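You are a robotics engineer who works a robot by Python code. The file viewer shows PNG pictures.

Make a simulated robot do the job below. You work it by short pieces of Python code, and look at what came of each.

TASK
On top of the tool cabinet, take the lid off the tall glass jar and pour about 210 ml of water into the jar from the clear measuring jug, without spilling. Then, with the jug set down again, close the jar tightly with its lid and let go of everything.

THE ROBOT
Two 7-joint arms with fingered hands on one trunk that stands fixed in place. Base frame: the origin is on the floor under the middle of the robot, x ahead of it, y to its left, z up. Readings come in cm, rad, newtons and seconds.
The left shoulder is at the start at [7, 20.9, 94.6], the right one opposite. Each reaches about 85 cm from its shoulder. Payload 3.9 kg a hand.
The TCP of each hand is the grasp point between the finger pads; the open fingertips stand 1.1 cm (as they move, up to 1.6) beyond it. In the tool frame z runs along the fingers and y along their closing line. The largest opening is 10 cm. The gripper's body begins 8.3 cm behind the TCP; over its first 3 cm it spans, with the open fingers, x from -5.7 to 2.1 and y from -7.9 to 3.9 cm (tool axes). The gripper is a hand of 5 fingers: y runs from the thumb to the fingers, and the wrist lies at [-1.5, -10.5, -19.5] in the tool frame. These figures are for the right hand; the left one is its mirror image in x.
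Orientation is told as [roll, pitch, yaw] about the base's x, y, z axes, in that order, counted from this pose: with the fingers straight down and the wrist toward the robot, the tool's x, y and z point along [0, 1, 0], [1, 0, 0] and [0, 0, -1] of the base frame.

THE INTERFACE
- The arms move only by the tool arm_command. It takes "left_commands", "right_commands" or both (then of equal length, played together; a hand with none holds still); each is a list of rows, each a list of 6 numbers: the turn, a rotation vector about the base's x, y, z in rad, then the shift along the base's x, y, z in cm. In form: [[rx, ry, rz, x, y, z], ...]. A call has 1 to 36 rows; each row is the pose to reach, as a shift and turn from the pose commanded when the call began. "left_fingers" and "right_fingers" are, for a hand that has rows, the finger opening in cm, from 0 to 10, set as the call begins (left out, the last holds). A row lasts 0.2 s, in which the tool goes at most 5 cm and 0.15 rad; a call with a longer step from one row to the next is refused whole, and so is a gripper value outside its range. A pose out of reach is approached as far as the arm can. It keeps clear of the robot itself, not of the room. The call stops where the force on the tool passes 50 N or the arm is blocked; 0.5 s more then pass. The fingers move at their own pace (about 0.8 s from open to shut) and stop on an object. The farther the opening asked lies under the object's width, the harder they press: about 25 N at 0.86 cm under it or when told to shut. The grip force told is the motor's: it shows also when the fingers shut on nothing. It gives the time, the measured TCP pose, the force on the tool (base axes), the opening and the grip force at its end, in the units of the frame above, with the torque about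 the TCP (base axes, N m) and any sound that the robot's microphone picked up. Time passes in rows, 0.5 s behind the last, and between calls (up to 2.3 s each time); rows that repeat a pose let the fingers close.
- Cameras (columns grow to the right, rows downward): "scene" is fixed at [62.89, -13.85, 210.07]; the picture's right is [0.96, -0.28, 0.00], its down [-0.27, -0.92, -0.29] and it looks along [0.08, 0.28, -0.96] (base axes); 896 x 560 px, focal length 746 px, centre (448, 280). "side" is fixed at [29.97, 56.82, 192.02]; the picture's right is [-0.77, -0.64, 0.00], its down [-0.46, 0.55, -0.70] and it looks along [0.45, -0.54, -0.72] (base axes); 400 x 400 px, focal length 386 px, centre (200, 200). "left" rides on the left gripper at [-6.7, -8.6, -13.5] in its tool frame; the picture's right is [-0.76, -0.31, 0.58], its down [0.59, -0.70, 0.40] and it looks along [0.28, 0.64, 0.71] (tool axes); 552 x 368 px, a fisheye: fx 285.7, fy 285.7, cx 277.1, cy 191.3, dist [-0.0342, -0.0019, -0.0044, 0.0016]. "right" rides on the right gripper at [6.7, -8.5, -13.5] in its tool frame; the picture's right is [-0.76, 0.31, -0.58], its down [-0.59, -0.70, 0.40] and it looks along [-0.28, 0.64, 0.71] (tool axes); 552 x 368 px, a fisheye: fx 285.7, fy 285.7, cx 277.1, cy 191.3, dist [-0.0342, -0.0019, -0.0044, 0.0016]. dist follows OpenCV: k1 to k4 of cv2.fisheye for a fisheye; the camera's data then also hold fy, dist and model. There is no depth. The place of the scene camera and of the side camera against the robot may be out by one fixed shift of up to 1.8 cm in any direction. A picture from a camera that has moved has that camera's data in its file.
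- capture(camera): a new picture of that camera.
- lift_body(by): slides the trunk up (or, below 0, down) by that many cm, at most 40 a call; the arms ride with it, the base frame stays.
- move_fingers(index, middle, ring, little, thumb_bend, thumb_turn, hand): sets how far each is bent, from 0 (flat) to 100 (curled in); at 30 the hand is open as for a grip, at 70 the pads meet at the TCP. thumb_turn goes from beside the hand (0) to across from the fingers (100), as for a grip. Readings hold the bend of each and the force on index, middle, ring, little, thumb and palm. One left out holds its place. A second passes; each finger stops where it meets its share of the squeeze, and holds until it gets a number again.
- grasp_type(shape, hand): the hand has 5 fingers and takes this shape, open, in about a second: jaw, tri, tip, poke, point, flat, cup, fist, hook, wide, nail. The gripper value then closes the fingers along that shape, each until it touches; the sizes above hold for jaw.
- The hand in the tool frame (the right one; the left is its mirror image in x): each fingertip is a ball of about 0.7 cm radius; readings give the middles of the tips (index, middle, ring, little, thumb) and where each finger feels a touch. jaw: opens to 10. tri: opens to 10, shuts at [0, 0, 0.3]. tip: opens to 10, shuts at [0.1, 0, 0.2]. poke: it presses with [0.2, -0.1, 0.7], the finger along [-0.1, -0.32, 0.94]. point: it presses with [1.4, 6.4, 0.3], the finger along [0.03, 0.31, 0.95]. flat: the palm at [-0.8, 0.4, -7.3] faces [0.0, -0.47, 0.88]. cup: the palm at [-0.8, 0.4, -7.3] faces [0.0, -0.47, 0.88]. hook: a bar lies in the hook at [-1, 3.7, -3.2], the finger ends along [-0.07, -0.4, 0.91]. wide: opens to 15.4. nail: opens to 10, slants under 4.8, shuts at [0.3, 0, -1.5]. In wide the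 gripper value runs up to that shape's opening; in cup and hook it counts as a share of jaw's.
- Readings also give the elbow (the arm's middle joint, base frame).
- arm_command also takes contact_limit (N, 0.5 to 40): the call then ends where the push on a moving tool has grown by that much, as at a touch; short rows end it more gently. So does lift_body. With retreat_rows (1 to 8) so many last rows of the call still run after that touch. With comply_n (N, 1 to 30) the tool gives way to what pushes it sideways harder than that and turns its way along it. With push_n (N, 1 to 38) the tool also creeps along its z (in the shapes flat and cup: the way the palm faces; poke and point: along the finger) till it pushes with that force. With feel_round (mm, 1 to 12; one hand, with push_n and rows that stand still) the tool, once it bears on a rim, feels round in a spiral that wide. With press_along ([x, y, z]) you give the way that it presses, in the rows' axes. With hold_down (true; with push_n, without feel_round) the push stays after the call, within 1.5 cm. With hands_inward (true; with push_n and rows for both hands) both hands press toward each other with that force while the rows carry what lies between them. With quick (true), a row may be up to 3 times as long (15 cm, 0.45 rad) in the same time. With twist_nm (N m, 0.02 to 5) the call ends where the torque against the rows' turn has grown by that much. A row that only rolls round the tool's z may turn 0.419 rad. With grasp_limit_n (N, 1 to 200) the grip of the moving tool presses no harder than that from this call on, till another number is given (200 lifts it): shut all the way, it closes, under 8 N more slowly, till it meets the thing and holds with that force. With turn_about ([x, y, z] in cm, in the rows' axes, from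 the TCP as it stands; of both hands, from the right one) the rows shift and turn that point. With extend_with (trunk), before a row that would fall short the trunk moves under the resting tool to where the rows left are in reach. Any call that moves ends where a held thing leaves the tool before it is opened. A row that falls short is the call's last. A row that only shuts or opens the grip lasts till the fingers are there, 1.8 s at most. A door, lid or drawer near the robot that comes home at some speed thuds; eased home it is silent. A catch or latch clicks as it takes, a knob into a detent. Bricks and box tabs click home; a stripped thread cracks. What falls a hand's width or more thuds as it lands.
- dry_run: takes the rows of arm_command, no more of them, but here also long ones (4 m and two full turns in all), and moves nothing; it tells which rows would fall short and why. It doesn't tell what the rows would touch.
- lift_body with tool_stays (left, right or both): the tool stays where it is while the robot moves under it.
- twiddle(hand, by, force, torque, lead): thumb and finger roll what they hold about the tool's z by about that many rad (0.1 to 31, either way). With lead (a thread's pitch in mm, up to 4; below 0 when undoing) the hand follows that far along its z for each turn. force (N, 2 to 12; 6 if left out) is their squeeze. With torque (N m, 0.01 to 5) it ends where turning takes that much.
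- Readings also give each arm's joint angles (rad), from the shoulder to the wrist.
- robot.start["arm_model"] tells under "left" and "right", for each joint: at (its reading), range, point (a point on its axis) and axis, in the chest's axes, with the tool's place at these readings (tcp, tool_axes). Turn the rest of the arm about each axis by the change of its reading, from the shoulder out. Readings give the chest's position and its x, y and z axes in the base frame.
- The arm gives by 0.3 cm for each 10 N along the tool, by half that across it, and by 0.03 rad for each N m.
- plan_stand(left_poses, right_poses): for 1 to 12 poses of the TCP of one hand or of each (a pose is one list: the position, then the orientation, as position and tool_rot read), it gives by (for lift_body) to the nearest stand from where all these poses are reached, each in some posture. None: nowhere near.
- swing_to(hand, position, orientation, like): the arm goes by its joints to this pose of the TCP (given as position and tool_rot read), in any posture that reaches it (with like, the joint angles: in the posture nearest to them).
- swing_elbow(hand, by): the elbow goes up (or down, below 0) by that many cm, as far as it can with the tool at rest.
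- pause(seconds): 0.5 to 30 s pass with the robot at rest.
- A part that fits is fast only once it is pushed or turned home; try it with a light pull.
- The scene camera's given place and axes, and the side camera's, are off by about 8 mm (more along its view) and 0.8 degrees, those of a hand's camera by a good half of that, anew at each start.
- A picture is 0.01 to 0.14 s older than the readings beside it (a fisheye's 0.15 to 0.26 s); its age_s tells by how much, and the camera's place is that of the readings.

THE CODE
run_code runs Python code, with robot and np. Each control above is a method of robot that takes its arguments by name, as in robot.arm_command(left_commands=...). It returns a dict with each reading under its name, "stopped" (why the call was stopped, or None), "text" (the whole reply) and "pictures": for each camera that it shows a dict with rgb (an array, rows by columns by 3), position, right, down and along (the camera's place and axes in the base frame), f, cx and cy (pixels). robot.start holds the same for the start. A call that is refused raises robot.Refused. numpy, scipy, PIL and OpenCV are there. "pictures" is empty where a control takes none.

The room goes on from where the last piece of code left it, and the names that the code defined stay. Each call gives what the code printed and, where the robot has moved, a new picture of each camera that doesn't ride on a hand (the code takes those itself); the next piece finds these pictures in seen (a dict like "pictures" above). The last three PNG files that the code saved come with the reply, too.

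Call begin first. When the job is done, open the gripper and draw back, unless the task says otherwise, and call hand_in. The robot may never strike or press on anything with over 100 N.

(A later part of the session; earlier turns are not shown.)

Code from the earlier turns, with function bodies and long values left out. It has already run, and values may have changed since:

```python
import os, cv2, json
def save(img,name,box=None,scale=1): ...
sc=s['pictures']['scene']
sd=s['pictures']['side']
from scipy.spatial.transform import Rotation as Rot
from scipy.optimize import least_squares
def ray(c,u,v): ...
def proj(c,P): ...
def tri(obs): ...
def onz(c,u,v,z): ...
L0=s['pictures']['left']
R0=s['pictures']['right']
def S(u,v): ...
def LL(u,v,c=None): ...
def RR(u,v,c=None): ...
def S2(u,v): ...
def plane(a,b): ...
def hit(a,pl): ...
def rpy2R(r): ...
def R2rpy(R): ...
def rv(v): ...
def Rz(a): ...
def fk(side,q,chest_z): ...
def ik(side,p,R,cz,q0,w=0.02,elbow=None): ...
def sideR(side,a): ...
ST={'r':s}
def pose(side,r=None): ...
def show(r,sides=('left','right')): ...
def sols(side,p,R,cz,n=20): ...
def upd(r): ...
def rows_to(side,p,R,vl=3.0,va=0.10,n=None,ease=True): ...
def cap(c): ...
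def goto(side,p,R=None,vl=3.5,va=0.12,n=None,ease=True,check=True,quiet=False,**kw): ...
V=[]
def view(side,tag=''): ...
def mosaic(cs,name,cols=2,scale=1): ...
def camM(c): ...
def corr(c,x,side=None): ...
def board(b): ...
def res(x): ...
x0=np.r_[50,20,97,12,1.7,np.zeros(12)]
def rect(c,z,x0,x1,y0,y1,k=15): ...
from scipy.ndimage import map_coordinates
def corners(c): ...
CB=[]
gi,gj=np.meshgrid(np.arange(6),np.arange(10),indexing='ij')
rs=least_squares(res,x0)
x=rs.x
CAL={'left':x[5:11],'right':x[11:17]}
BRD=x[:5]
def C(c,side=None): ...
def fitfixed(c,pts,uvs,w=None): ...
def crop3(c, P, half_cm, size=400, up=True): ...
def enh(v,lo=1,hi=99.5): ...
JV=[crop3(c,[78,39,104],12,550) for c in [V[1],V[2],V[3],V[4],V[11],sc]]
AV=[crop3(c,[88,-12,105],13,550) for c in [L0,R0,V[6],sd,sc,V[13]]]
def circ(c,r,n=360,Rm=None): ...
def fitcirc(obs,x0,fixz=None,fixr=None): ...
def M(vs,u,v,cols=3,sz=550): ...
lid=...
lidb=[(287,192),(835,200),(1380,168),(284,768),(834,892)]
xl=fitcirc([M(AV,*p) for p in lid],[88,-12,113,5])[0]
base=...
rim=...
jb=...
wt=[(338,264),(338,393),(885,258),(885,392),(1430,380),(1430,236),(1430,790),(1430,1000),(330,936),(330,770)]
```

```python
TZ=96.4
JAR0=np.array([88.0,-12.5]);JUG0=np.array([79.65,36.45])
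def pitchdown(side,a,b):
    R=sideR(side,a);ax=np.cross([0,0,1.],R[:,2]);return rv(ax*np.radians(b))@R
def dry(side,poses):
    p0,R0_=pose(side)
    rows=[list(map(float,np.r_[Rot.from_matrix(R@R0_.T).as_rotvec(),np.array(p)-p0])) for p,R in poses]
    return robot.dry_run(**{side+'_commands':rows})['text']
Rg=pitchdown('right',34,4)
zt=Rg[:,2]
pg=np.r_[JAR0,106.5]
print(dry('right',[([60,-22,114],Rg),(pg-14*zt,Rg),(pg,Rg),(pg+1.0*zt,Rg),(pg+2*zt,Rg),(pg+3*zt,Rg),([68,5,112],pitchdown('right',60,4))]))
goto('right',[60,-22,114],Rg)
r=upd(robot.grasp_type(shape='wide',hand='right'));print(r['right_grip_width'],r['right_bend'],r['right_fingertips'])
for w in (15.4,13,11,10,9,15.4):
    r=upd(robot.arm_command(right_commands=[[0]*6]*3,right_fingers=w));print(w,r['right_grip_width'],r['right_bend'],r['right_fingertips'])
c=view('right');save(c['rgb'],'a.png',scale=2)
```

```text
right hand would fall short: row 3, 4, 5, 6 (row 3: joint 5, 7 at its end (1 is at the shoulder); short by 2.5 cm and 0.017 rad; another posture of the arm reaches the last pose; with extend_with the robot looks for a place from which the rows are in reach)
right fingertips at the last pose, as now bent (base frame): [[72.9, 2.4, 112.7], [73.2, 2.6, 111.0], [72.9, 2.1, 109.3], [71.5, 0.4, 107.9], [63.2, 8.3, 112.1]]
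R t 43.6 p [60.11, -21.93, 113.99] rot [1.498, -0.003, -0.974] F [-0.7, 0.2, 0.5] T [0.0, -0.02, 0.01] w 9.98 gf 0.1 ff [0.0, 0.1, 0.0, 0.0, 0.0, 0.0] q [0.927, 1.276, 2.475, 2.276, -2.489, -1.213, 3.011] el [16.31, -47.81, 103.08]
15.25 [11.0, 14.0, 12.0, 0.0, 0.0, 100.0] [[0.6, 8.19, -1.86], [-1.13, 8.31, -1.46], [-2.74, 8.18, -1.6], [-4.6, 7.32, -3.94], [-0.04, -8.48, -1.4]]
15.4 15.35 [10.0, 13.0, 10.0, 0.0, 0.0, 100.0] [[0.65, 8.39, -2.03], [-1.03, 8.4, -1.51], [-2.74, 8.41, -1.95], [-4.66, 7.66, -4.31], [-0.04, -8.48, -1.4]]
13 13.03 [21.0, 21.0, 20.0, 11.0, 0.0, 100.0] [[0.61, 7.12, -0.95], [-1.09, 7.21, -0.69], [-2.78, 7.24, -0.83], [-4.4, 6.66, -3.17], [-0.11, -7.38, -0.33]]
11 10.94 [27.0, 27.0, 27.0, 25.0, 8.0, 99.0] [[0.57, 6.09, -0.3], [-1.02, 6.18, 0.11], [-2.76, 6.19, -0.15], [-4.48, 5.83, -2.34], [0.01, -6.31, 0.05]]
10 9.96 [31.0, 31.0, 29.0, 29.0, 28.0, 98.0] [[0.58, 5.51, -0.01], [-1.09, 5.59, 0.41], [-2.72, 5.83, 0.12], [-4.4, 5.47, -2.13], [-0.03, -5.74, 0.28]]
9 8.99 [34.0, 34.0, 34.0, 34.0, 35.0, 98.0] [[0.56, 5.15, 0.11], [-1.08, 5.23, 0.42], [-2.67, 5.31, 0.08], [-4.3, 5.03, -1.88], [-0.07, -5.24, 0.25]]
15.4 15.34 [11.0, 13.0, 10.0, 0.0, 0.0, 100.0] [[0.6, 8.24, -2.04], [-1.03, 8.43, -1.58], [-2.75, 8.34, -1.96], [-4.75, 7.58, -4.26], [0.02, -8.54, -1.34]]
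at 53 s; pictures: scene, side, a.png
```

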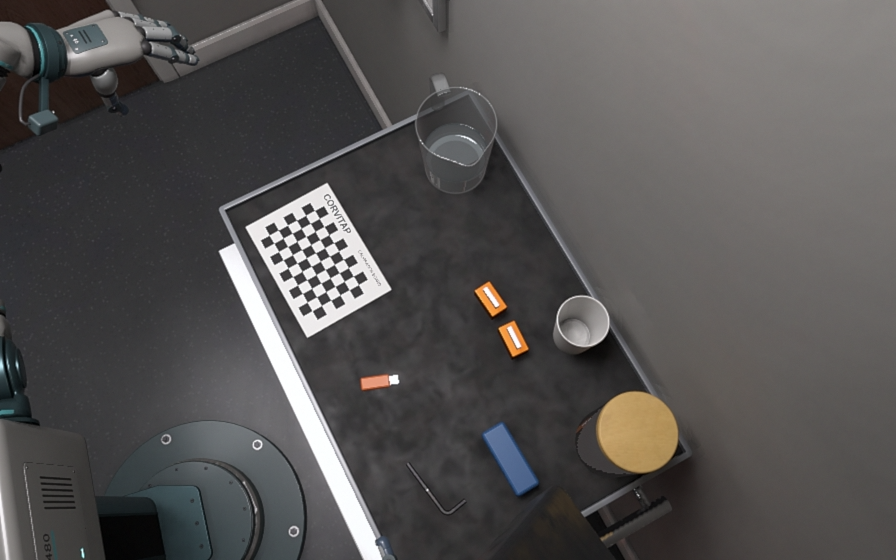

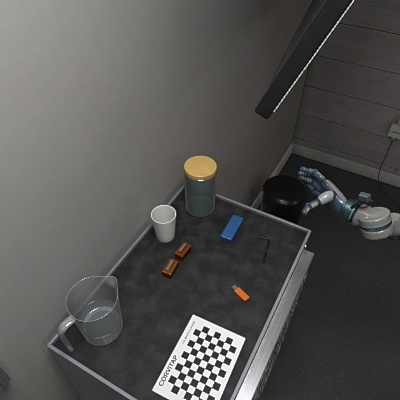

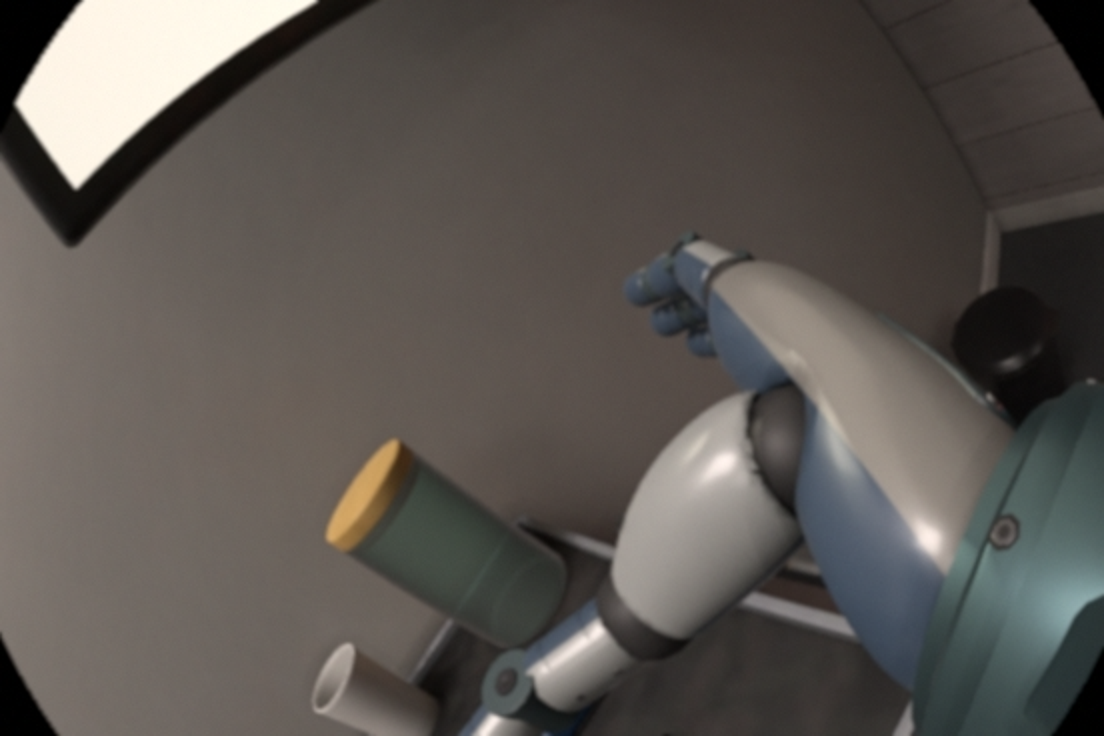

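```python
def qnow(side): return np.array(ST['r'][side+'_joint angles'])
def cz(): return ST['r']['chest position'][2]
def track(side,q,poses,czz=None,n=8,pr=True):
    czz=czz or cz();p0,R0_,_,_=fk(side,q,czz);out=[]
    for p,R in poses:
        w=Rot.from_matrix(R@R0_.T).as_rotvec();em=0
        for t in np.arange(1,n+1)/n:
            q,e=ik(side,p0+(np.array(p)-p0)*t,rv(w*t)@R0_,czz,q,w=0.3);em=max(em,e)
        p0,R0_=np.array(p,float),R
        pts=fk(side,q,czz)[2]
        if pr: print(np.round(p,1),'err %.2f'%em,q,'el',pts[3],'wr',pts[5])
        out.append(q)
    return out
pA=np.array([52,-26,120.])
for q,e in sols('right',pA,Rg,cz(),14): print(q,e)
q,e=ik('right',pA,Rg,cz(),np.array([0.6,1.0,2.3,2.3,0.,1.2,0.]));print('start',q,e)
track('right',q,[([60,-22,114],Rg),(pg-14*zt,Rg),(pg,Rg),(pg+2*zt,Rg),([68,5,112],pitchdown('right',60,4))]);
```

```text
[ 1.07  1.75  2.55  2.45  0.42  1.04 -0.66] [  5.19 -49.53 111.04]
[ 1.41  1.69  2.22  2.45  0.4   1.09 -0.74] [  6.14 -49.76 109.18]
[ 1.67  1.68  1.97  2.45  0.4   1.11 -0.78] [  6.59 -49.81 108.34]
[ 2.21  1.67  1.44  2.45 -2.13 -1.15  2.93] [  7.33 -49.83 106.99]
[ 1.07  1.75  2.55  2.45  0.42  1.04 -0.66] [  5.19 -49.53 111.04]
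[ 1.46  1.69  2.17  2.45 -2.15 -1.09  2.98] [  6.23 -49.77 109.01]
[ 2.95  1.72  0.72  2.45 -2.12 -1.22  2.87] [  8.74 -49.66 104.54]
[ 1.81  1.67  1.83  2.45  0.39  1.12 -0.79] [  6.79 -49.82 107.97]
start [ 1.07  1.75  2.55  2.45  0.42  1.04 -0.66] 5.450318463828704e-05
[ 60 -22 114] err 0.00 [ 0.98  1.3   2.41  2.28 -0.02  1.21 -0.76] el [ 16.24 -48.1  103.72] wr [ 37.91 -24.2  113.86]
[ 76.4 -20.3 107.5] err 0.00 [ 1.05  0.8   2.27  1.63 -0.18  0.91 -0.79] el [ 26.84 -39.87  98.04] wr [ 54.33 -22.51 107.34]
[ 88.  -12.5 106.5] err 0.00 [ 1.28  0.27  2.23  0.87 -0.28  0.64 -0.73] el [ 34.68 -26.37 100.71] wr [ 65.91 -14.7  106.36]
[ 89.7 -11.4 106.4] err 0.00 [ 1.33  0.17  2.24  0.67 -0.3   0.55 -0.69] el [ 35.42 -23.31 102.23] wr [ 67.56 -13.59 106.22]
[ 68   5 112] err 0.00 [ 1.21  0.52  2.12  1.75 -0.01  0.95 -0.93] el [ 32.07 -33.08  99.41] wr [ 49.11  -6.66 111.86]
at 53 s; pictures: none, as the robot has not moved
```

```python
pA=np.array([55,-28,121.])
goto('right',pA,Rg)
q0=qnow('right');q1,e=ik('right',pA,Rg,cz(),np.array([1.6,1.4,1.8,2.3,0.2,1.15,-0.8]));print(q1,e)
for t in np.linspace(0,1,9):
    p,R,pts,_=fk('right',q0+(q1-q0)*t,cz());print(round(t,2),p,'cam',p+R@[6.7,-8.5,-13.5],'tip',p+R@[-4,8.5,-2],'el',pts[3])
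```

```text
R t 54.3 p [55.13, -27.93, 121.04] rot [1.509, 0.002, -0.976] F [-0.1, 0.5, 0.3] T [-0.02, -0.02, 0.01] w 15.35 gf 0.1 ff [0.0, 0.1, 0.0, 0.0, 0.1, 0.1] q [1.101, 1.634, 2.517, 2.311, -2.149, -1.021, 2.897] el [7.82, -49.67, 108.95]
[ 1.72  1.61  1.92  2.31  0.44  1.06 -0.84] 1.6974756230911344e-05
0.0 [ 55.1  -27.98 120.92] cam [ 39.55 -28.28 128.5 ] tip [ 58.   -36.28 117.05] el [  8.01 -49.73 108.96]
0.12 [ 52.93 -20.73 118.77] cam [ 38.96 -25.6  127.75] tip [ 58.22 -27.87 115.11] el [  8.03 -49.74 108.8 ]
0.25 [ 49.36 -15.36 120.4 ] cam [ 36.75 -24.27 128.22] tip [ 56.76 -20.56 117.19] el [  8.06 -49.75 108.66]
0.38 [ 46.37 -13.08 124.58] cam [ 34.37 -24.64 129.26] tip [ 54.98 -16.7  122.33] el [  8.11 -49.76 108.52]
0.5 [ 45.32 -14.05 129.35] cam [ 32.81 -25.97 130.14] tip [ 54.23 -17.44 128.11] el [  8.17 -49.77 108.39]
0.62 [ 46.66 -17.53 132.62] cam [ 32.52 -27.31 130.67] tip [ 55.05 -22.08 131.57] el [  8.24 -49.77 108.28]
0.75 [ 49.82 -22.15 132.66] cam [ 33.7  -28.18 130.91] tip [ 56.84 -28.4  130.7 ] el [  8.32 -49.77 108.17]
0.88 [ 53.3  -26.18 128.6 ] cam [ 36.27 -28.55 130.48] tip [ 58.23 -33.76 125.37] el [  8.41 -49.77 108.08]
1.0 [ 55. -28. 121.] cam [ 39.47 -28.22 128.62] tip [ 57.87 -36.32 117.15] el [  8.51 -49.77 108.01]
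at 54 s; pictures: scene, side
```

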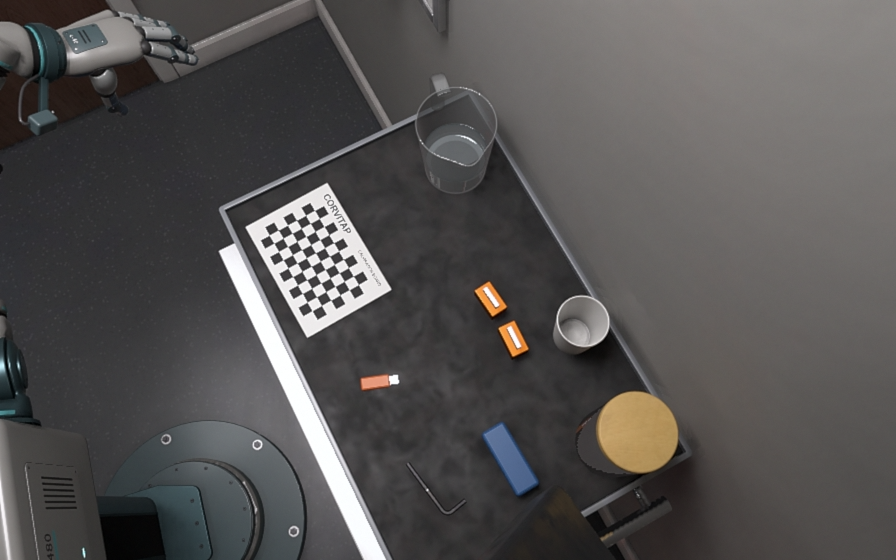

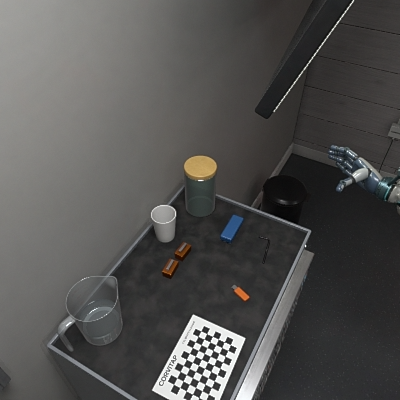

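```python
r=upd(robot.swing_to(hand='right',position=pA.tolist(),orientation=R2rpy(Rg).tolist(),like=q1.tolist()));show(r,('right',))
print(dry('right',[([62,-27,114],Rg),(pg-14*zt,Rg),(pg,Rg),(pg+1.0*zt,Rg),(pg+2*zt,Rg),(pg+3*zt,Rg),([68,5,112],pitchdown('right',60,4))]))
goto('right',pg-16*zt+[0,0,3],Rg)
c=view('right');save(c['rgb'],'a.png',scale=2)
def overlay(c,curves,name=None,scale=2,box=None,col=(255,0,0)):
    im=cv2.resize(np.asarray(c['rgb']).astype(np.uint8),None,fx=scale,fy=scale,interpolation=cv2.INTER_CUBIC).copy()
    cc=C(c)
    for P in curves:
        for u,v in proj(cc,P): 
            if abs(u)<3000 and abs(v)<3000: cv2.circle(im,(int(round((u+.5)*scale-.5)),int(round((v+.5)*scale-.5))),1,col,-1)
    if box: im=im[int(box[1]*scale):int(box[3]*scale),int(box[0]*scale):int(box[2]*scale)]
    if name: save(im,name)
    return im
overlay(c,[circ([*JAR0,z],5.1,60) for z in (TZ,112.4,114)],'a.png',3)
```

```text
R t 58.6 p [54.97, -27.93, 120.94] rot [1.501, 0.005, -0.976] F [-0.2, 0.6, 0.4] T [-0.01, 0.02, -0.01] w 15.35 gf 0.0 ff [0.0, 0.0, 0.0, 0.0, 0.0, 0.1] q [1.203, 1.616, 2.44, 2.306, 0.464, 1.052, -0.833] el [8.35, -50.01, 108.29]
every row is in reach
right fingertips at the last pose, as now bent (base frame): [[74.1, -0.9, 112.8], [74.5, -0.7, 111.1], [74.2, -1.2, 109.5], [72.4, -2.8, 107.7], [60.0, 8.0, 112.1]]
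R t 61.0 p [74.79, -21.44, 110.69] rot [1.506, -0.005, -0.983] F [-0.5, -0.2, -0.5] T [0.01, -0.04, 0.0] w 15.35 gf 0.1 ff [0.0, 0.0, 0.0, 0.0, 0.0, 0.0] q [1.239, 0.927, 2.08, 1.7, -0.093, 0.946, -0.707] el [25.8, -42.35, 102.26]
at 62 s; pictures: scene, side, a.png
```

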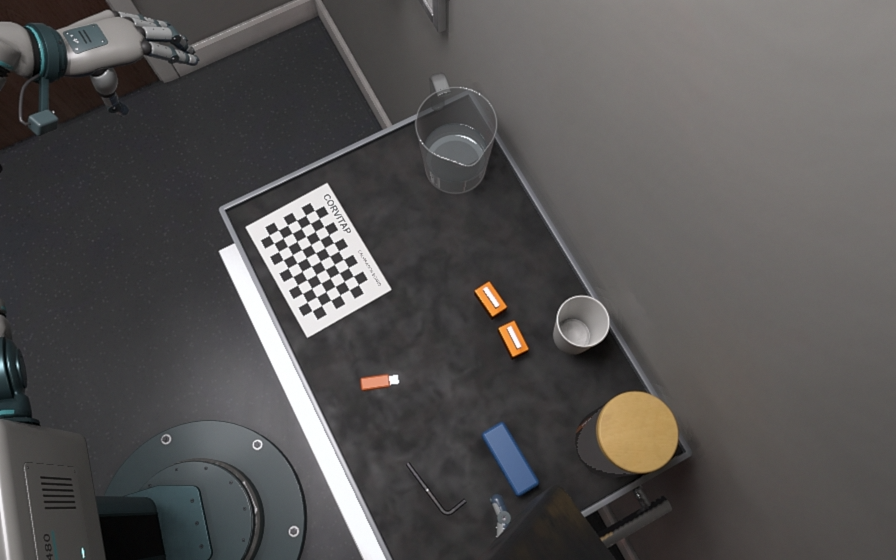

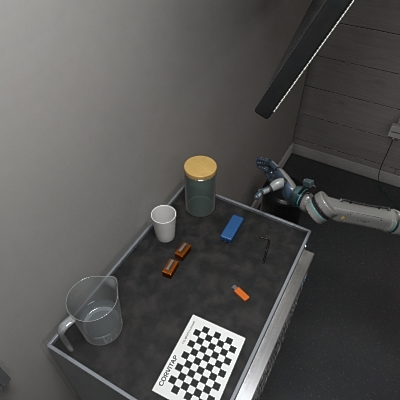

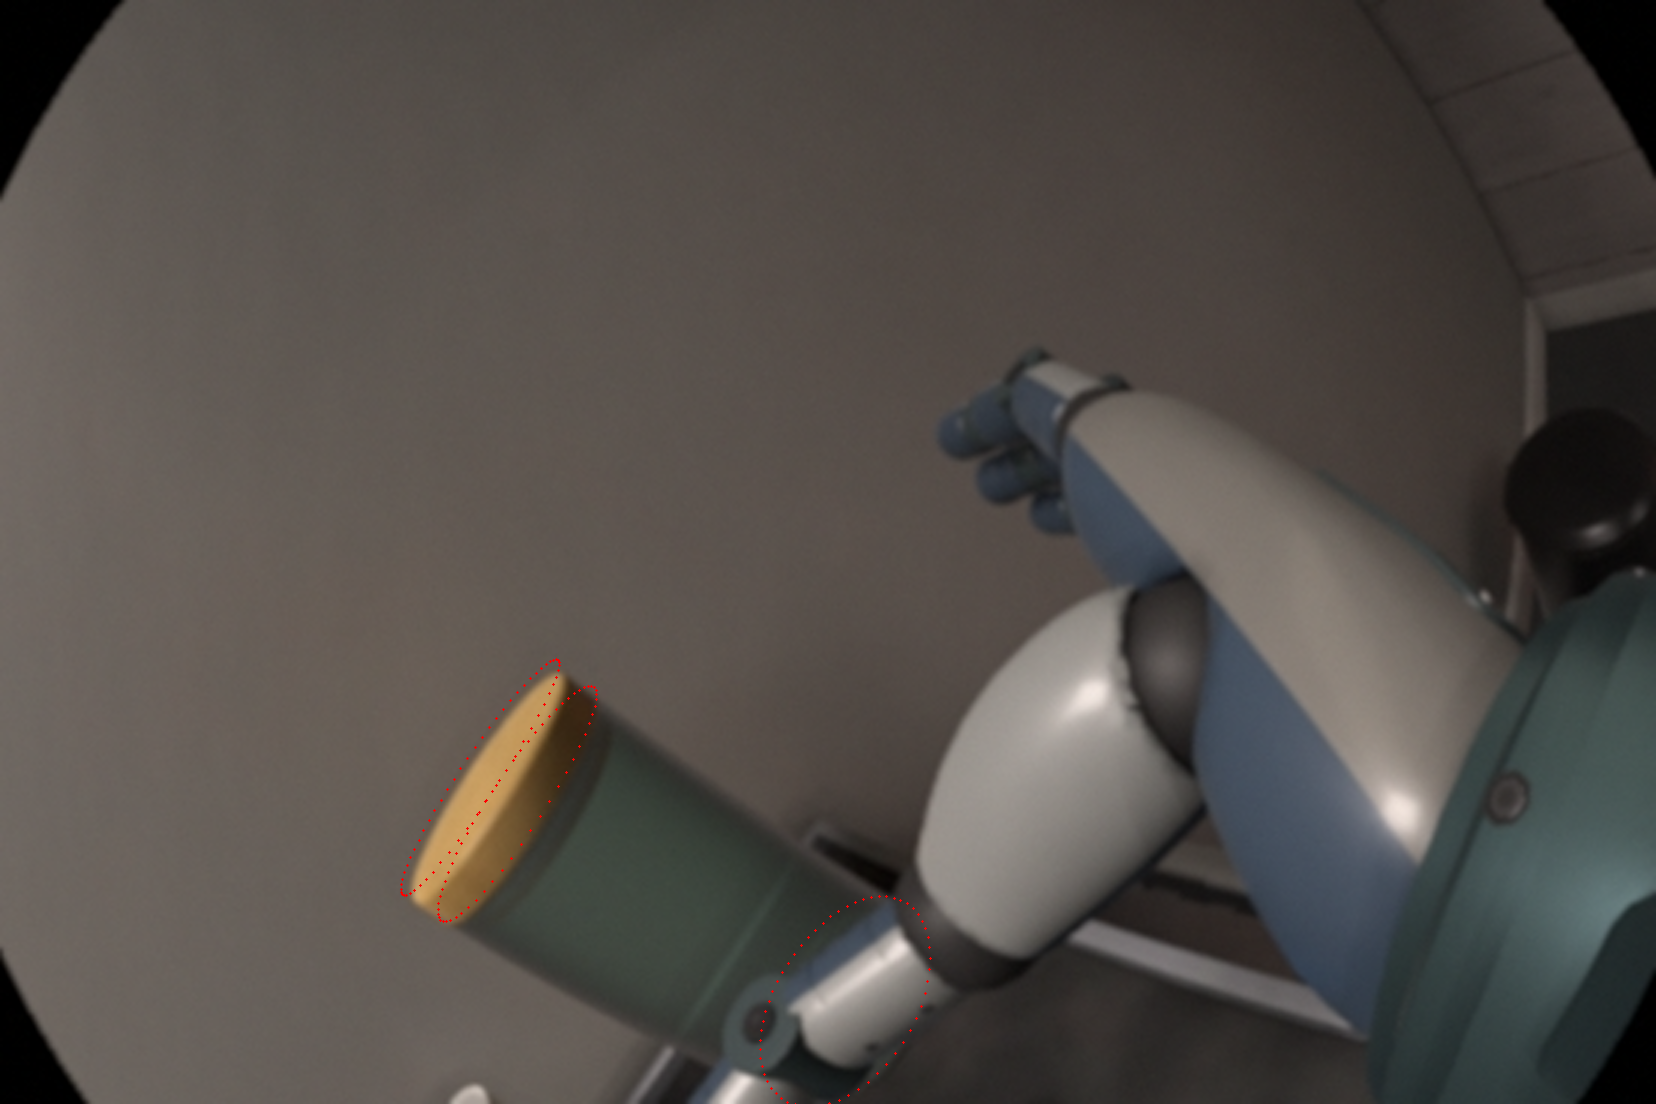

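```python
r=upd(robot.swing_elbow(hand='right',by=6));show(r,('right',))
pg=np.r_[JAR0,106.0]
goto('right',pg-8*zt,Rg)
goto('right',pg+1.2*zt,Rg,vl=0.8,contact_limit=3)
c=view('right');print(ST['r']['right_fingertips'])
overlay(c,[circ([*JAR0,z],5.05,60) for z in (TZ,112.15,113.7)],'a.png',2)
```

```text
R t 62.9 p [74.74, -21.45, 110.74] rot [1.508, -0.003, -0.983] F [0.3, 0.2, -0.2] T [-0.01, 0.01, 0.0] w 15.35 gf 0.1 ff [0.0, 0.1, 0.1, 0.0, 0.0, 0.1] q [1.6, 0.99, 1.607, 1.7, -0.084, 0.906, -0.417] el [25.48, -43.42, 108.41]
R t 64.0 p [81.43, -17.14, 106.42] rot [1.494, -0.003, -0.971] F [-0.3, 0.6, 0.2] T [0.01, -0.02, 0.02] w 15.35 gf 0.1 ff [0.0, 0.0, 0.0, 0.1, 0.0, 0.0] q [1.538, 0.71, 1.585, 1.36, -0.161, 0.813, -0.311] el [30.66, -37.33, 107.04]
R t 68.6 p [89.04, -11.69, 105.98] rot [1.5, 0.001, -0.977] F [-0.2, -0.3, 0.2] T [0.01, 0.01, 0.03] w 15.35 gf 0.0 ff [0.1, 0.1, 0.0, 0.1, 0.3, 0.0] q [1.517, 0.291, 1.627, 0.756, -0.119, 0.599, -0.276] el [35.58, -26.37, 106.61]
[[0.6, 8.24, -2.04], [-1.03, 8.43, -1.58], [-2.75, 8.34, -1.96], [-4.75, 7.58, -4.26], [0.02, -8.54, -1.34]]
at 69 s; pictures: scene, side, a.png
```

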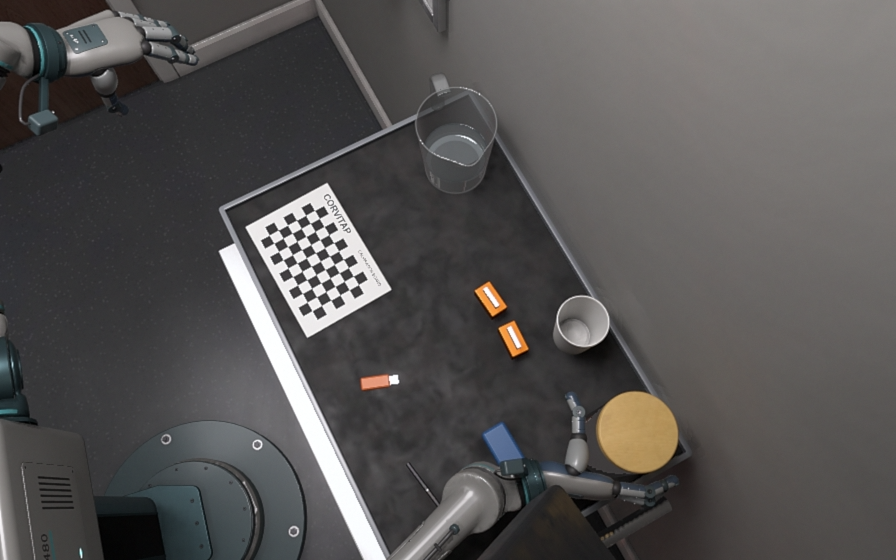

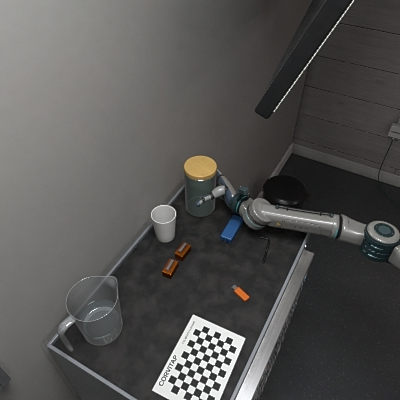

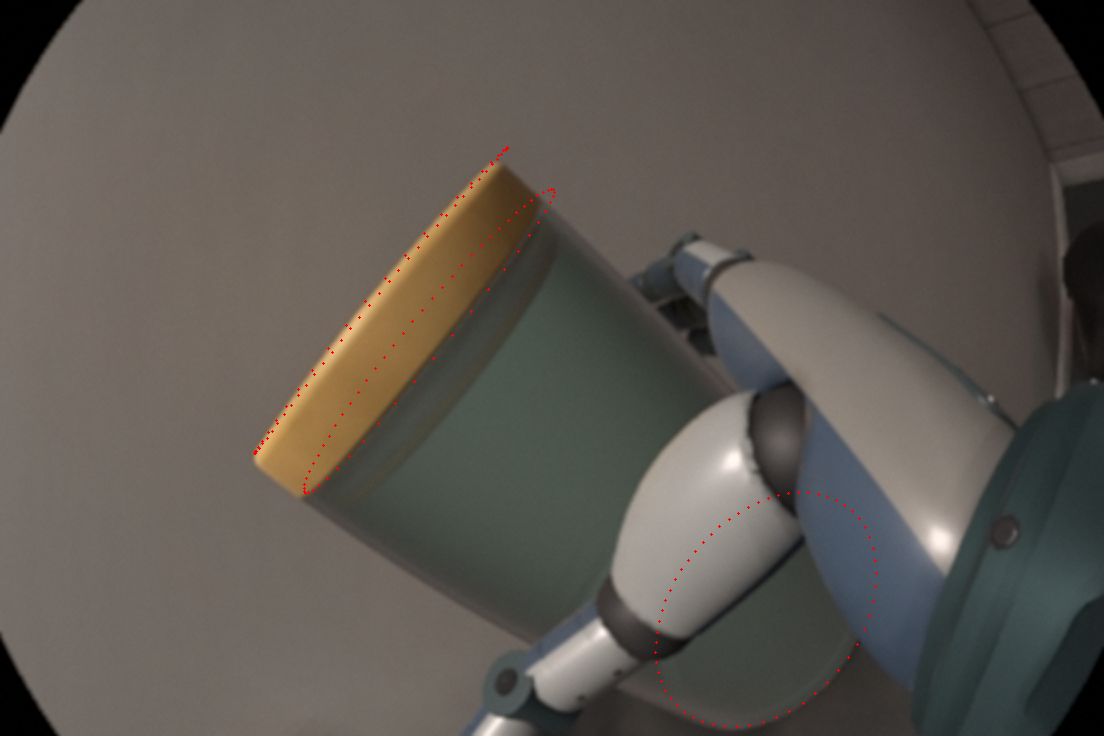

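```python
def hold(side,n=3,**kw):
    r=upd(robot.arm_command(**{side+'_commands':[[0]*6]*n},**kw));return r
def fing(side):
    r=ST['r'];print(side,'w',r[side+'_grip_width'],'gf',r[side+'_finger_force'],'bend',r[side+'_bend'],'ff',r[side+'_finger forces'],'tips',r[side+'_fingertips'])
    for k in r:
        if k.startswith(side) and ('touch' in k or 'feel' in k): print(k,r[k])
r=upd(robot.pause(seconds=4));show(r,('right',))
r=hold('right',4,right_fingers=12);show(r,('right',));fing('right')
r=hold('right',8,right_fingers=0,grasp_limit_n=22);print(r['text'])
c=view('right')
overlay(c,[circ([*JAR0,z],5.05,60) for z in (TZ,112.15,113.7)],'a.png',2)
```

```text
R t 73.1 p [89.03, -11.7, 105.97] rot [1.5, 0.0, -0.977] F [-0.3, -0.5, 0.1] T [-0.01, -0.01, 0.01] w 15.35 gf 0.0 ff [0.1, 0.1, 0.1, 0.1, 0.4, 0.1] q [1.517, 0.291, 1.625, 0.756, -0.119, 0.6, -0.278] el [35.58, -26.37, 106.61]
R t 75.1 p [89.08, -11.71, 106.0] rot [1.5, 0.0, -0.977] F [-0.8, -0.3, 0.3] T [-0.05, -0.02, -0.03] w 13.23 gf 5.1 ff [0.1, 0.0, 0.5, 0.4, 1.1, 0.0] q [1.518, 0.288, 1.625, 0.749, -0.119, 0.599, -0.278] el [35.39, -26.11, 106.53]
right w 13.23 gf 5.1 bend [24.0, 22.0, 24.0, 18.0, 0.0, 100.0] ff [0.1, 0.0, 0.5, 0.4, 1.1, 0.0] tips [[0.51, 6.72, -0.85], [-1.08, 7.01, -0.54], [-2.68, 6.75, -0.53], [-4.29, 6.23, -2.7], [-0.04, -6.94, -0.38]]
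right_touch [None, None, [-2.8, 5.5, -1.81], [-4.36, 4.85, -3.33], [-0.33, -3.03, -4.38]]
time_s: 76.9
left_position: [42.09, 47.94, 121.93]
left_tool_rot: [0.004, -0.199, 0.305]
left_ft_force: [-0.4, 0.2, -0.2]
left_mean force: [0.05, -0.06, -0.01]
left_ft_torque: [0.01, 0.0, 0.01]
left_grip_width: 9.97
left_finger_force: 0.1
left_shape: jaw
left_bend: [30.0, 30.0, 30.0, 30.0, 30.0, 98.0]
left_finger forces: [0.1, 0.0, 0.0, 0.0, 0.0, 0.0]
left_fingertips: [[-0.65, 5.48, 0.0], [1.04, 5.72, 0.42], [2.8, 5.87, -0.05], [4.3, 5.43, -2.12], [-0.02, -5.83, 0.36]]
left_joint angles: [2.646, 1.531, 1.468, 1.751, -0.983, -2.201, 1.166]
left_elbow: [9.38, 49.39, 111.35]
right_position: [89.08, -11.71, 106.0]
right_tool_rot: [1.5, 0.0, -0.977]
right_ft_force: [0.0, -0.4, 0.2]
right_mean force: [-0.77, -0.33, 0.22]
right_ft_torque: [-0.04, 0.0, -0.02]
right_grip_width: 13.23
right_finger_force: 4.9
right_shape: wide
right_bend: [24.0, 22.0, 24.0, 18.0, 0.0, 100.0]
right_finger forces: [0.0, 0.1, 0.4, 0.4, 1.1, 0.1]
right_fingertips: [[0.51, 6.72, -0.85], [-1.08, 7.01, -0.54], [-2.68, 6.75, -0.53], [-4.29, 6.23, -2.7], [-0.04, -6.94, -0.38]]
right_touch: [-, -, [-2.76, 5.5, -1.8], [-4.41, 4.76, -3.37], [-0.25, -2.99, -4.3]]
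right_joint angles: [1.518, 0.288, 1.625, 0.75, -0.119, 0.599, -0.278]
right_elbow: [35.39, -26.11, 106.53]
right joints allow a turn about the tool's z of: [0.873, -0.698]
trunk travel left (down, up): [-71.9, 12.1]
chest position: [-0.11, -0.04, 107.74]
chest axes: [[1.0, 0.0, 0.0001], [0.0, 1.0, 0.0], [-0.0001, 0.0, 1.0]]
at 77 s; pictures: scene, side, a.png
```

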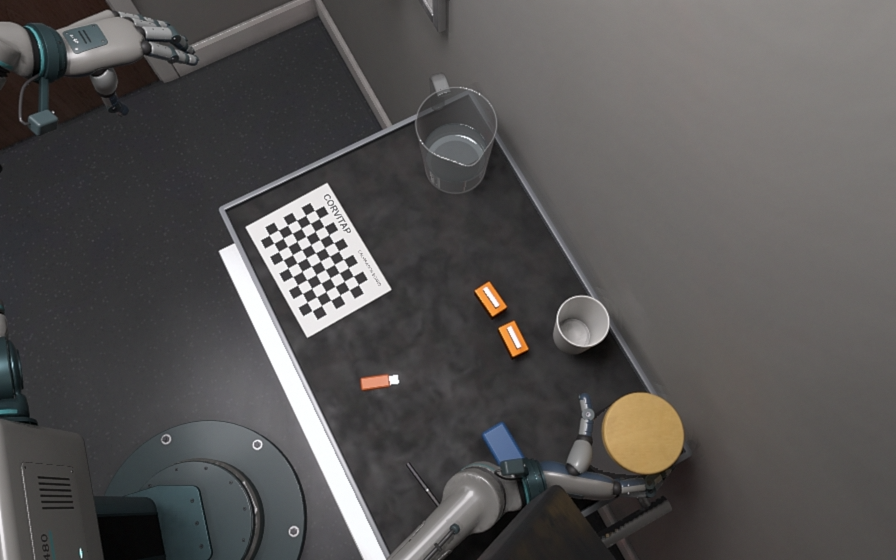

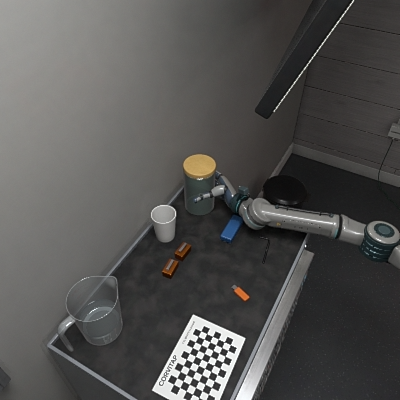

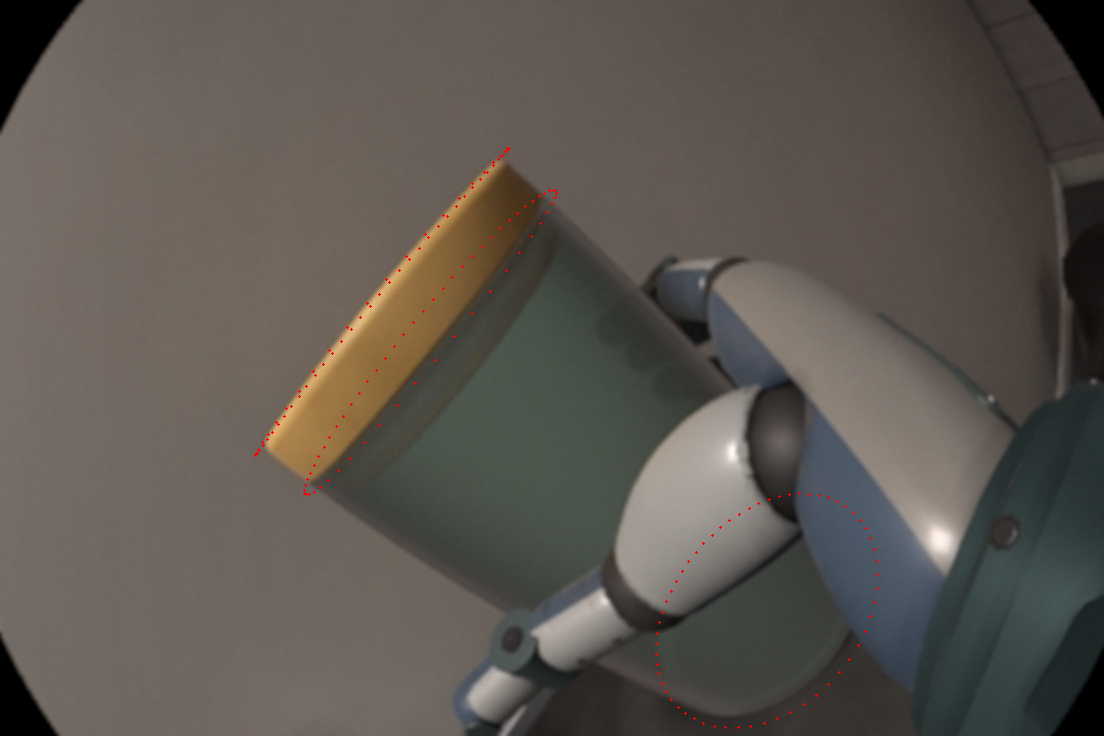

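```python
r=hold('right',4,right_fingers=15.4)
from scipy.spatial import ConvexHull
def lidmask(c):
    im=np.asarray(c['rgb']).astype(np.float32);R_,G_,B_=im[...,0],im[...,1],im[...,2]
    return im,(R_-B_)/(R_+B_+20)
def lid_edges(c,cen,Rm=np.eye(3),r=5.05,h=1.5,n=90,rng_px=7):
    # silhouette points of the wooden lid near its predicted outline; cen = centre of the lid's top
    cc=C(c);im=np.asarray(c['rgb']).astype(np.float32);sig=im[...,0]-im[...,2]
    P=np.vstack([circ(cen,r,180,Rm),circ(np.array(cen)-Rm[:,2]*h,r,180,Rm)]);uv=proj(cc,P)
    hull=uv[ConvexHull(uv).vertices];hull=np.vstack([hull,hull[:1]]);sl=np.r_[0,np.cumsum(np.linalg.norm(np.diff(hull,axis=0),axis=1))]
    ss=np.linspace(0,sl[-1],n,endpoint=False);g=lambda s_:np.stack([np.interp(s_%sl[-1],sl,hull[:,i]) for i in(0,1)],1)
    p=g(ss);t=g(ss+1)-g(ss-1);t/=np.linalg.norm(t,axis=1)[:,None];nr=np.stack([t[:,1],-t[:,0]],1)
    nr*=np.sign(((p-p.mean(0))*nr).sum(1))[:,None];out=[];k=np.arange(-rng_px,rng_px+.01,.25)
    for a,b in zip(p,nr):
        q=a+k[:,None]*b
        if q.min()<1 or q[:,0].max()>im.shape[1]-2 or q[:,1].max()>im.shape[0]-2: continue
        v=map_coordinates(sig,[q[:,1],q[:,0]],order=1);bg=np.median(v[-6:]);
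        if v.max()-bg<25 or bg>28: continue
        i=np.where(v>bg+0.3*(v.max()-bg))[0][-1]
        if i<6 or i>len(k)-6: continue
        loc=v[max(0,i-10):i+1].max();th=(loc+bg)/2;j=np.where(v>th)[0][-1]
        if j>=len(k)-1: continue
        out.append(a+b*(k[j]+.25*(v[j]-th)/(v[j]-v[j+1])))
    return np.array(out).reshape(-1,2)
def sil_dist(cc,pts,cen,Rm,r,h):
    P=np.vstack([circ(cen,r,120,Rm),circ(np.array(cen)-Rm[:,2]*h,r,120,Rm)]);uv=proj(cc,P)
    eq=ConvexHull(uv).equations;return (pts@eq[:,:2].T+eq[:,2]).max(1)
LR,LH=5.05,1.5
def fitlid(cs,cen,free='xy',Rm=np.eye(3),its=(9,6,5),pr=True):
    x=np.r_[np.array(cen,float),0,0,LR,LH];idx={'xy':[0,1],'xyz':[0,1,2],'xyzt':[0,1,2,3,4],'all':[0,1,2,5,6]}[free]
    for rp in its:
        Rr=rv([x[3],x[4],0])@Rm
        E=[(C(c),lid_edges(c,x[:3],Rr,x[5],x[6],rng_px=rp)) for c in cs];E=[e for e in E if len(e[1])]
        def f(y):
            z=x.copy();z[idx]=y;return np.concatenate([sil_dist(cc,p,z[:3],rv([z[3],z[4],0])@Rm,z[5],z[6]) for cc,p in E])
        r=least_squares(f,x[idx],loss='soft_l1',f_scale=0.5,diff_step=None,x_scale=1.0);x[idx]=r.x
    if pr: print('lid',np.round(x,3).tolist(),'n',[len(e[1]) for e in E],'mad %.2f'%np.median(np.abs(r.fun)))
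    return x
def capS(n='scene'):
    c=dict(cap(n));c['side']=n;return c
fitlid([sc,sd,V[-4],V[-3]],[88,-12.5,113.7],'all')
fitlid([sc,sd,V[-4],V[-3],V[-2],V[6],L0,R0],[88,-12.5,113.7],'all')
print([ (v['side'],v['tcp']) for v in V[-5:]])
c=view('right');s1=capS();s2=capS('side')
fitlid([s1],[88.7,-12.7,113.7]);fitlid([c],[88.7,-12.7,113.7]);xl=fitlid([s1,c,s2],[88.7,-12.7,113.7],'xyz')
p,R=pose('right');print(R.T@(np.r_[xl[:2],p[2]]-p))
```

```text
lid [88.172, -12.464, 113.747, 0.0, 0.0, 4.964, 1.535] n [90, 90, 87, 86] mad 0.68
lid [88.198, -12.458, 113.713, 0.0, 0.0, 4.946, 1.545] n [90, 90, 86, 86, 76, 90, 62, 90] mad 0.34
[('right', array([ 47.93,  -8.19, 119.92])), ('right', array([ 60.07, -21.91, 113.99])), ('right', array([ 74.75, -21.46, 110.72])), ('right', array([ 89.03, -11.69, 105.97])), ('right', array([ 89.08, -11.71, 106.  ]))]
lid [88.808, -12.798, 113.7, 0.0, 0.0, 5.05, 1.5] n [90] mad 0.71
lid [88.725, -12.583, 113.7, 0.0, 0.0, 5.05, 1.5] n [84] mad 0.20
lid [88.758, -12.821, 113.704, 0.0, 0.0, 5.05, 1.5] n [90, 76, 90] mad 0.49
[-0.06  0.75 -0.89]
at 80 s; pictures: scene, side
```

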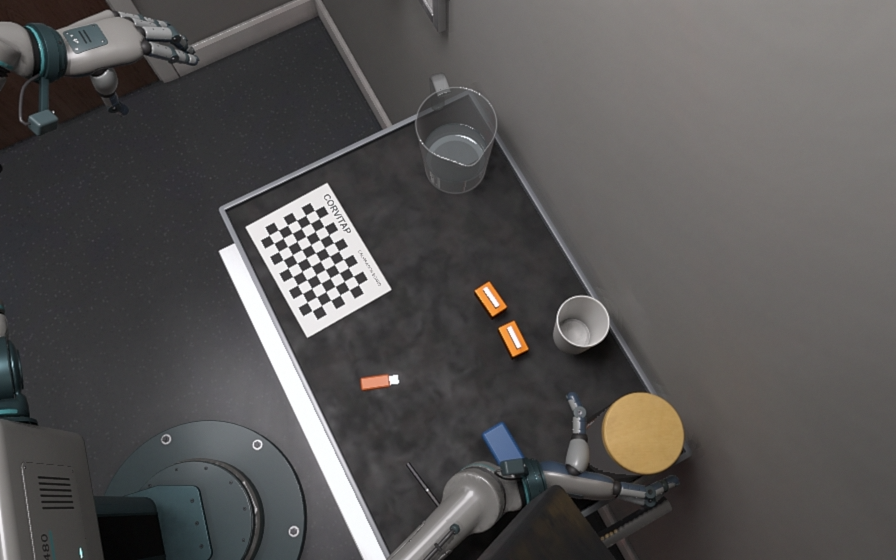

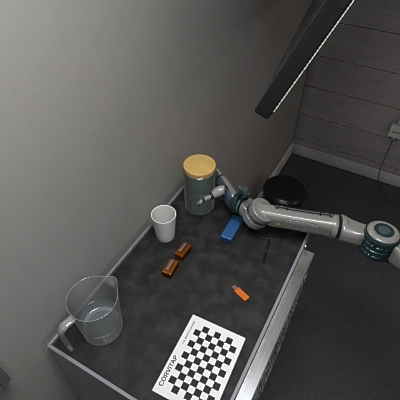

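```python
LR,LH=4.95,1.5
JAR0=np.array([88.2,-12.46])
pj=np.r_[88.8,-12.8,106.0]
goto('right',pj-0.4*zt,Rg,vl=0.8)
r=hold('right',4,right_fingers=11.2);show(r,('right',));fing('right')
r=hold('right',7,right_fingers=0,grasp_limit_n=25);show(r,('right',));fing('right')
c=view('right');s1=capS();s2=capS('side')
xl=fitlid([s1,c,s2],[88.7,-12.7,113.7],'xyz')
p,R=pose('right');print(R.T@(np.r_[xl[:2],p[2]]-p))
mosaic([crop3(s1,[86,-13,108],12,550),crop3(s2,[86,-13,106],14,550)],'a.png');save(c['rgb'],'b.png',scale=2)
```

```text
R t 80.4 p [88.34, -12.91, 105.98] rot [1.5, 0.0, -0.977] F [-0.1, 0.6, -0.1] T [0.01, -0.01, 0.01] w 15.26 gf 0.1 ff [0.0, 0.0, 0.0, 0.0, 0.0, 0.1] q [1.518, 0.356, 1.618, 0.838, -0.122, 0.621, -0.278] el [34.96, -28.19, 106.3]
R t 82.4 p [88.33, -13.05, 105.86] rot [1.5, 0.001, -0.977] F [-0.3, 0.0, -0.5] T [0.0, 0.01, 0.01] w 11.12 gf 0.0 ff [0.1, 0.1, 0.1, 0.1, 0.0, 0.0] q [1.518, 0.356, 1.618, 0.833, -0.119, 0.618, -0.278] el [34.96, -28.19, 106.3]
right w 11.12 gf 0.0 bend [27.0, 27.0, 26.0, 23.0, 5.0, 99.0] ff [0.1, 0.1, 0.1, 0.1, 0.0, 0.0] tips [[0.65, 6.23, -0.4], [-1.1, 6.33, 0.07], [-2.7, 6.31, -0.29], [-4.31, 5.88, -2.36], [-0.06, -6.59, 0.01]]
R t 84.8 p [88.31, -13.0, 105.88] rot [1.499, -0.003, -0.977] F [1.2, 0.5, -0.6] T [-0.07, -0.05, 0.04] w 9.66 gf 24.9 ff [13.0, 7.3, 3.2, 0.0, 22.9, 0.0] q [1.518, 0.356, 1.618, 0.834, -0.122, 0.618, -0.276] el [34.96, -28.19, 106.3]
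right w 9.66 gf 24.9 bend [34.0, 35.0, 35.0, 38.0, 31.0, 98.0] ff [13.0, 7.3, 3.2, 0.0, 22.9, 0.0] tips [[0.63, 5.24, 0.12], [-1.03, 5.02, 0.41], [-2.76, 5.06, 0.08], [-4.32, 4.64, -1.75], [0.02, -5.53, 0.29]]
right_touch [[0.61, 4.59, -0.26], [-1.0, 4.68, 0.21], [-2.8, 4.64, -0.12], None, [-0.02, -5.21, 0.26]]
lid [88.802, -12.573, 113.611, 0.0, 0.0, 4.95, 1.5] n [90, 75, 90] mad 0.46
[ 0.05 -0.08  0.65]
at 85 s; pictures: scene, side, a.png, b.png
```

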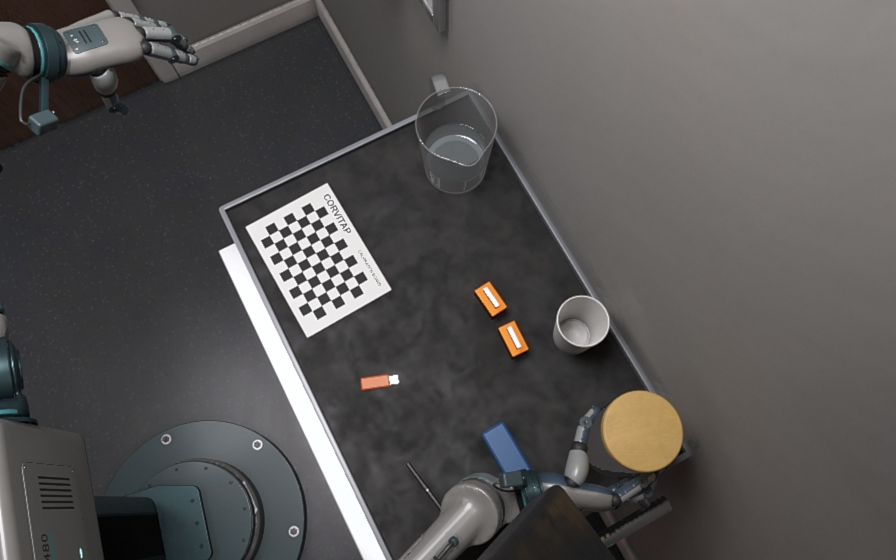

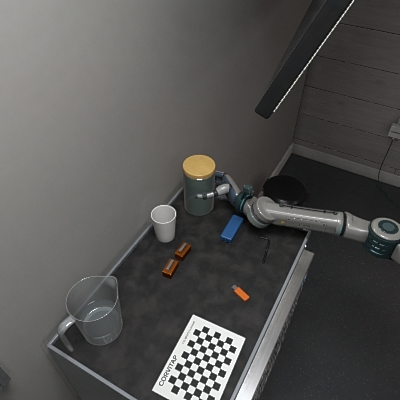

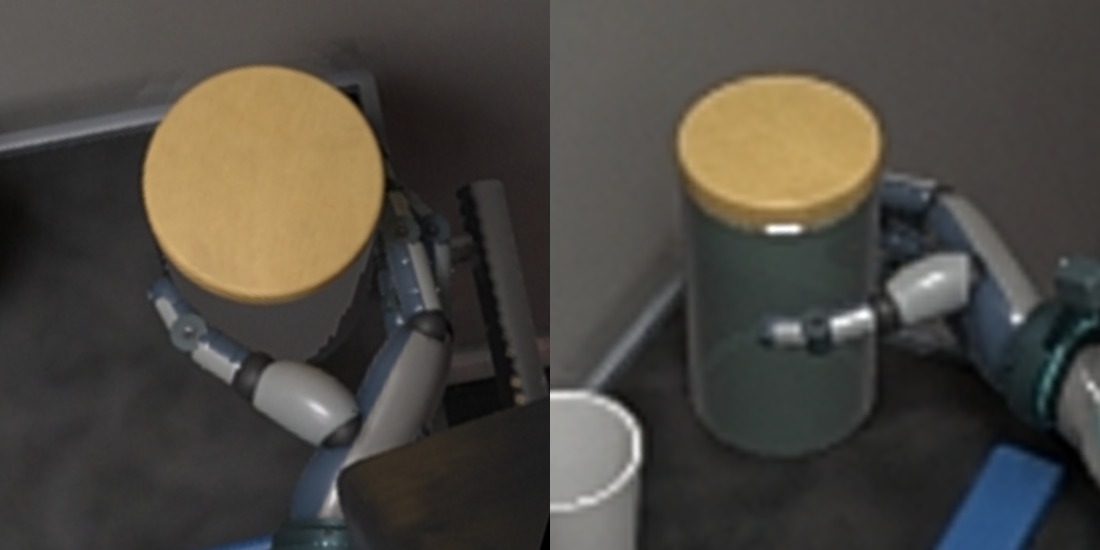

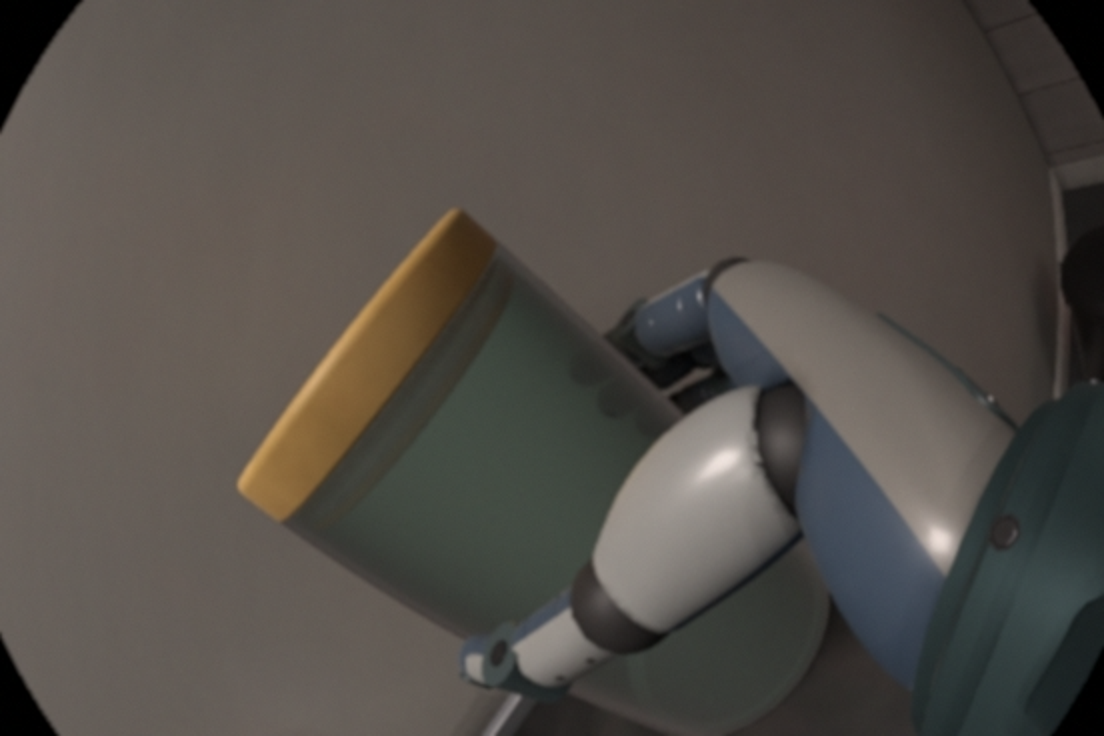

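```python
def rel(side,d,w=(0,0,0),n=4,tail=0,**kw):
    ts=np.arange(1,n+1)/n;ts=np.r_[ts,np.ones(tail)]
    r=upd(robot.arm_command(**{side+'_commands':[list(map(float,np.r_[np.array(w)*t,np.array(d)*t])) for t in ts]},**kw));return r
def weigh(side,sec=3,n=1):
    o=[]
    for i in range(n):
        r=upd(robot.pause(seconds=sec));o.append(r.get(side+'_mean force',r[side+'_ft_force']))
    return np.array(o)
def inhand(side,x):
    p,R=pose(side);return R.T@(np.array(x[:3])-p), R.T@rv([x[3],x[4],0])[:,2]
xl=fitlid([s1,c,s2],[88.7,-12.7,113.7],'xyzt');print(inhand('right',xl))
r=rel('right',[0,0,1.2],n=5);show(r,('right',));fing('right')
print(weigh('right',3,3))
c=view('right');s1=capS();s2=capS('side')
xl=fitlid([s1,c,s2],[88.7,-12.7,114.7],'xyzt');print(inhand('right',xl))
save(c['rgb'],'b.png',scale=2)
```

```text
lid [88.773, -12.565, 113.677, -0.006, -0.021, 4.95, 1.5] n [90, 75, 90] mad 0.33
(array([ 7.82, -0.08,  0.07]), array([ 1.  , -0.01, -0.09]))
R t 86.9 p [88.36, -13.23, 107.38] rot [1.499, -0.001, -0.977] F [0.0, -0.8, -1.4] T [-0.02, -0.08, 0.0] w 9.62 gf 25.0 ff [9.7, 8.3, 3.6, 1.2, 21.5, 0.1] q [1.545, 0.358, 1.611, 0.834, -0.077, 0.62, -0.309] el [35.14, -28.23, 107.12]
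right w 9.62 gf 25.0 bend [35.0, 35.0, 35.0, 39.0, 31.0, 98.0] ff [9.7, 8.3, 3.6, 1.2, 21.5, 0.1] tips [[0.64, 5.12, 0.06], [-1.17, 5.11, 0.38], [-2.78, 5.21, 0.1], [-4.2, 4.62, -1.69], [-0.01, -5.53, 0.36]]
right_touch [[0.62, 4.62, 0.3], [-1.15, 4.72, 0.28], [-2.64, 4.67, 0.01], [-4.35, 3.87, -2.02], [-0.12, -4.98, 0.39]]
[[ 0.22 -1.04  0.  ]
 [-0.14 -1.17 -0.22]
 [-0.1  -1.12 -0.37]]
lid [90.663, -11.685, 114.624, -0.069, 0.092, 4.95, 1.5] n [90, 76, 90] mad 0.72
(array([7.44, 0.  , 2.17]), array([ 1.  , -0.  ,  0.04]))
at 96 s; pictures: scene, side, b.png
```

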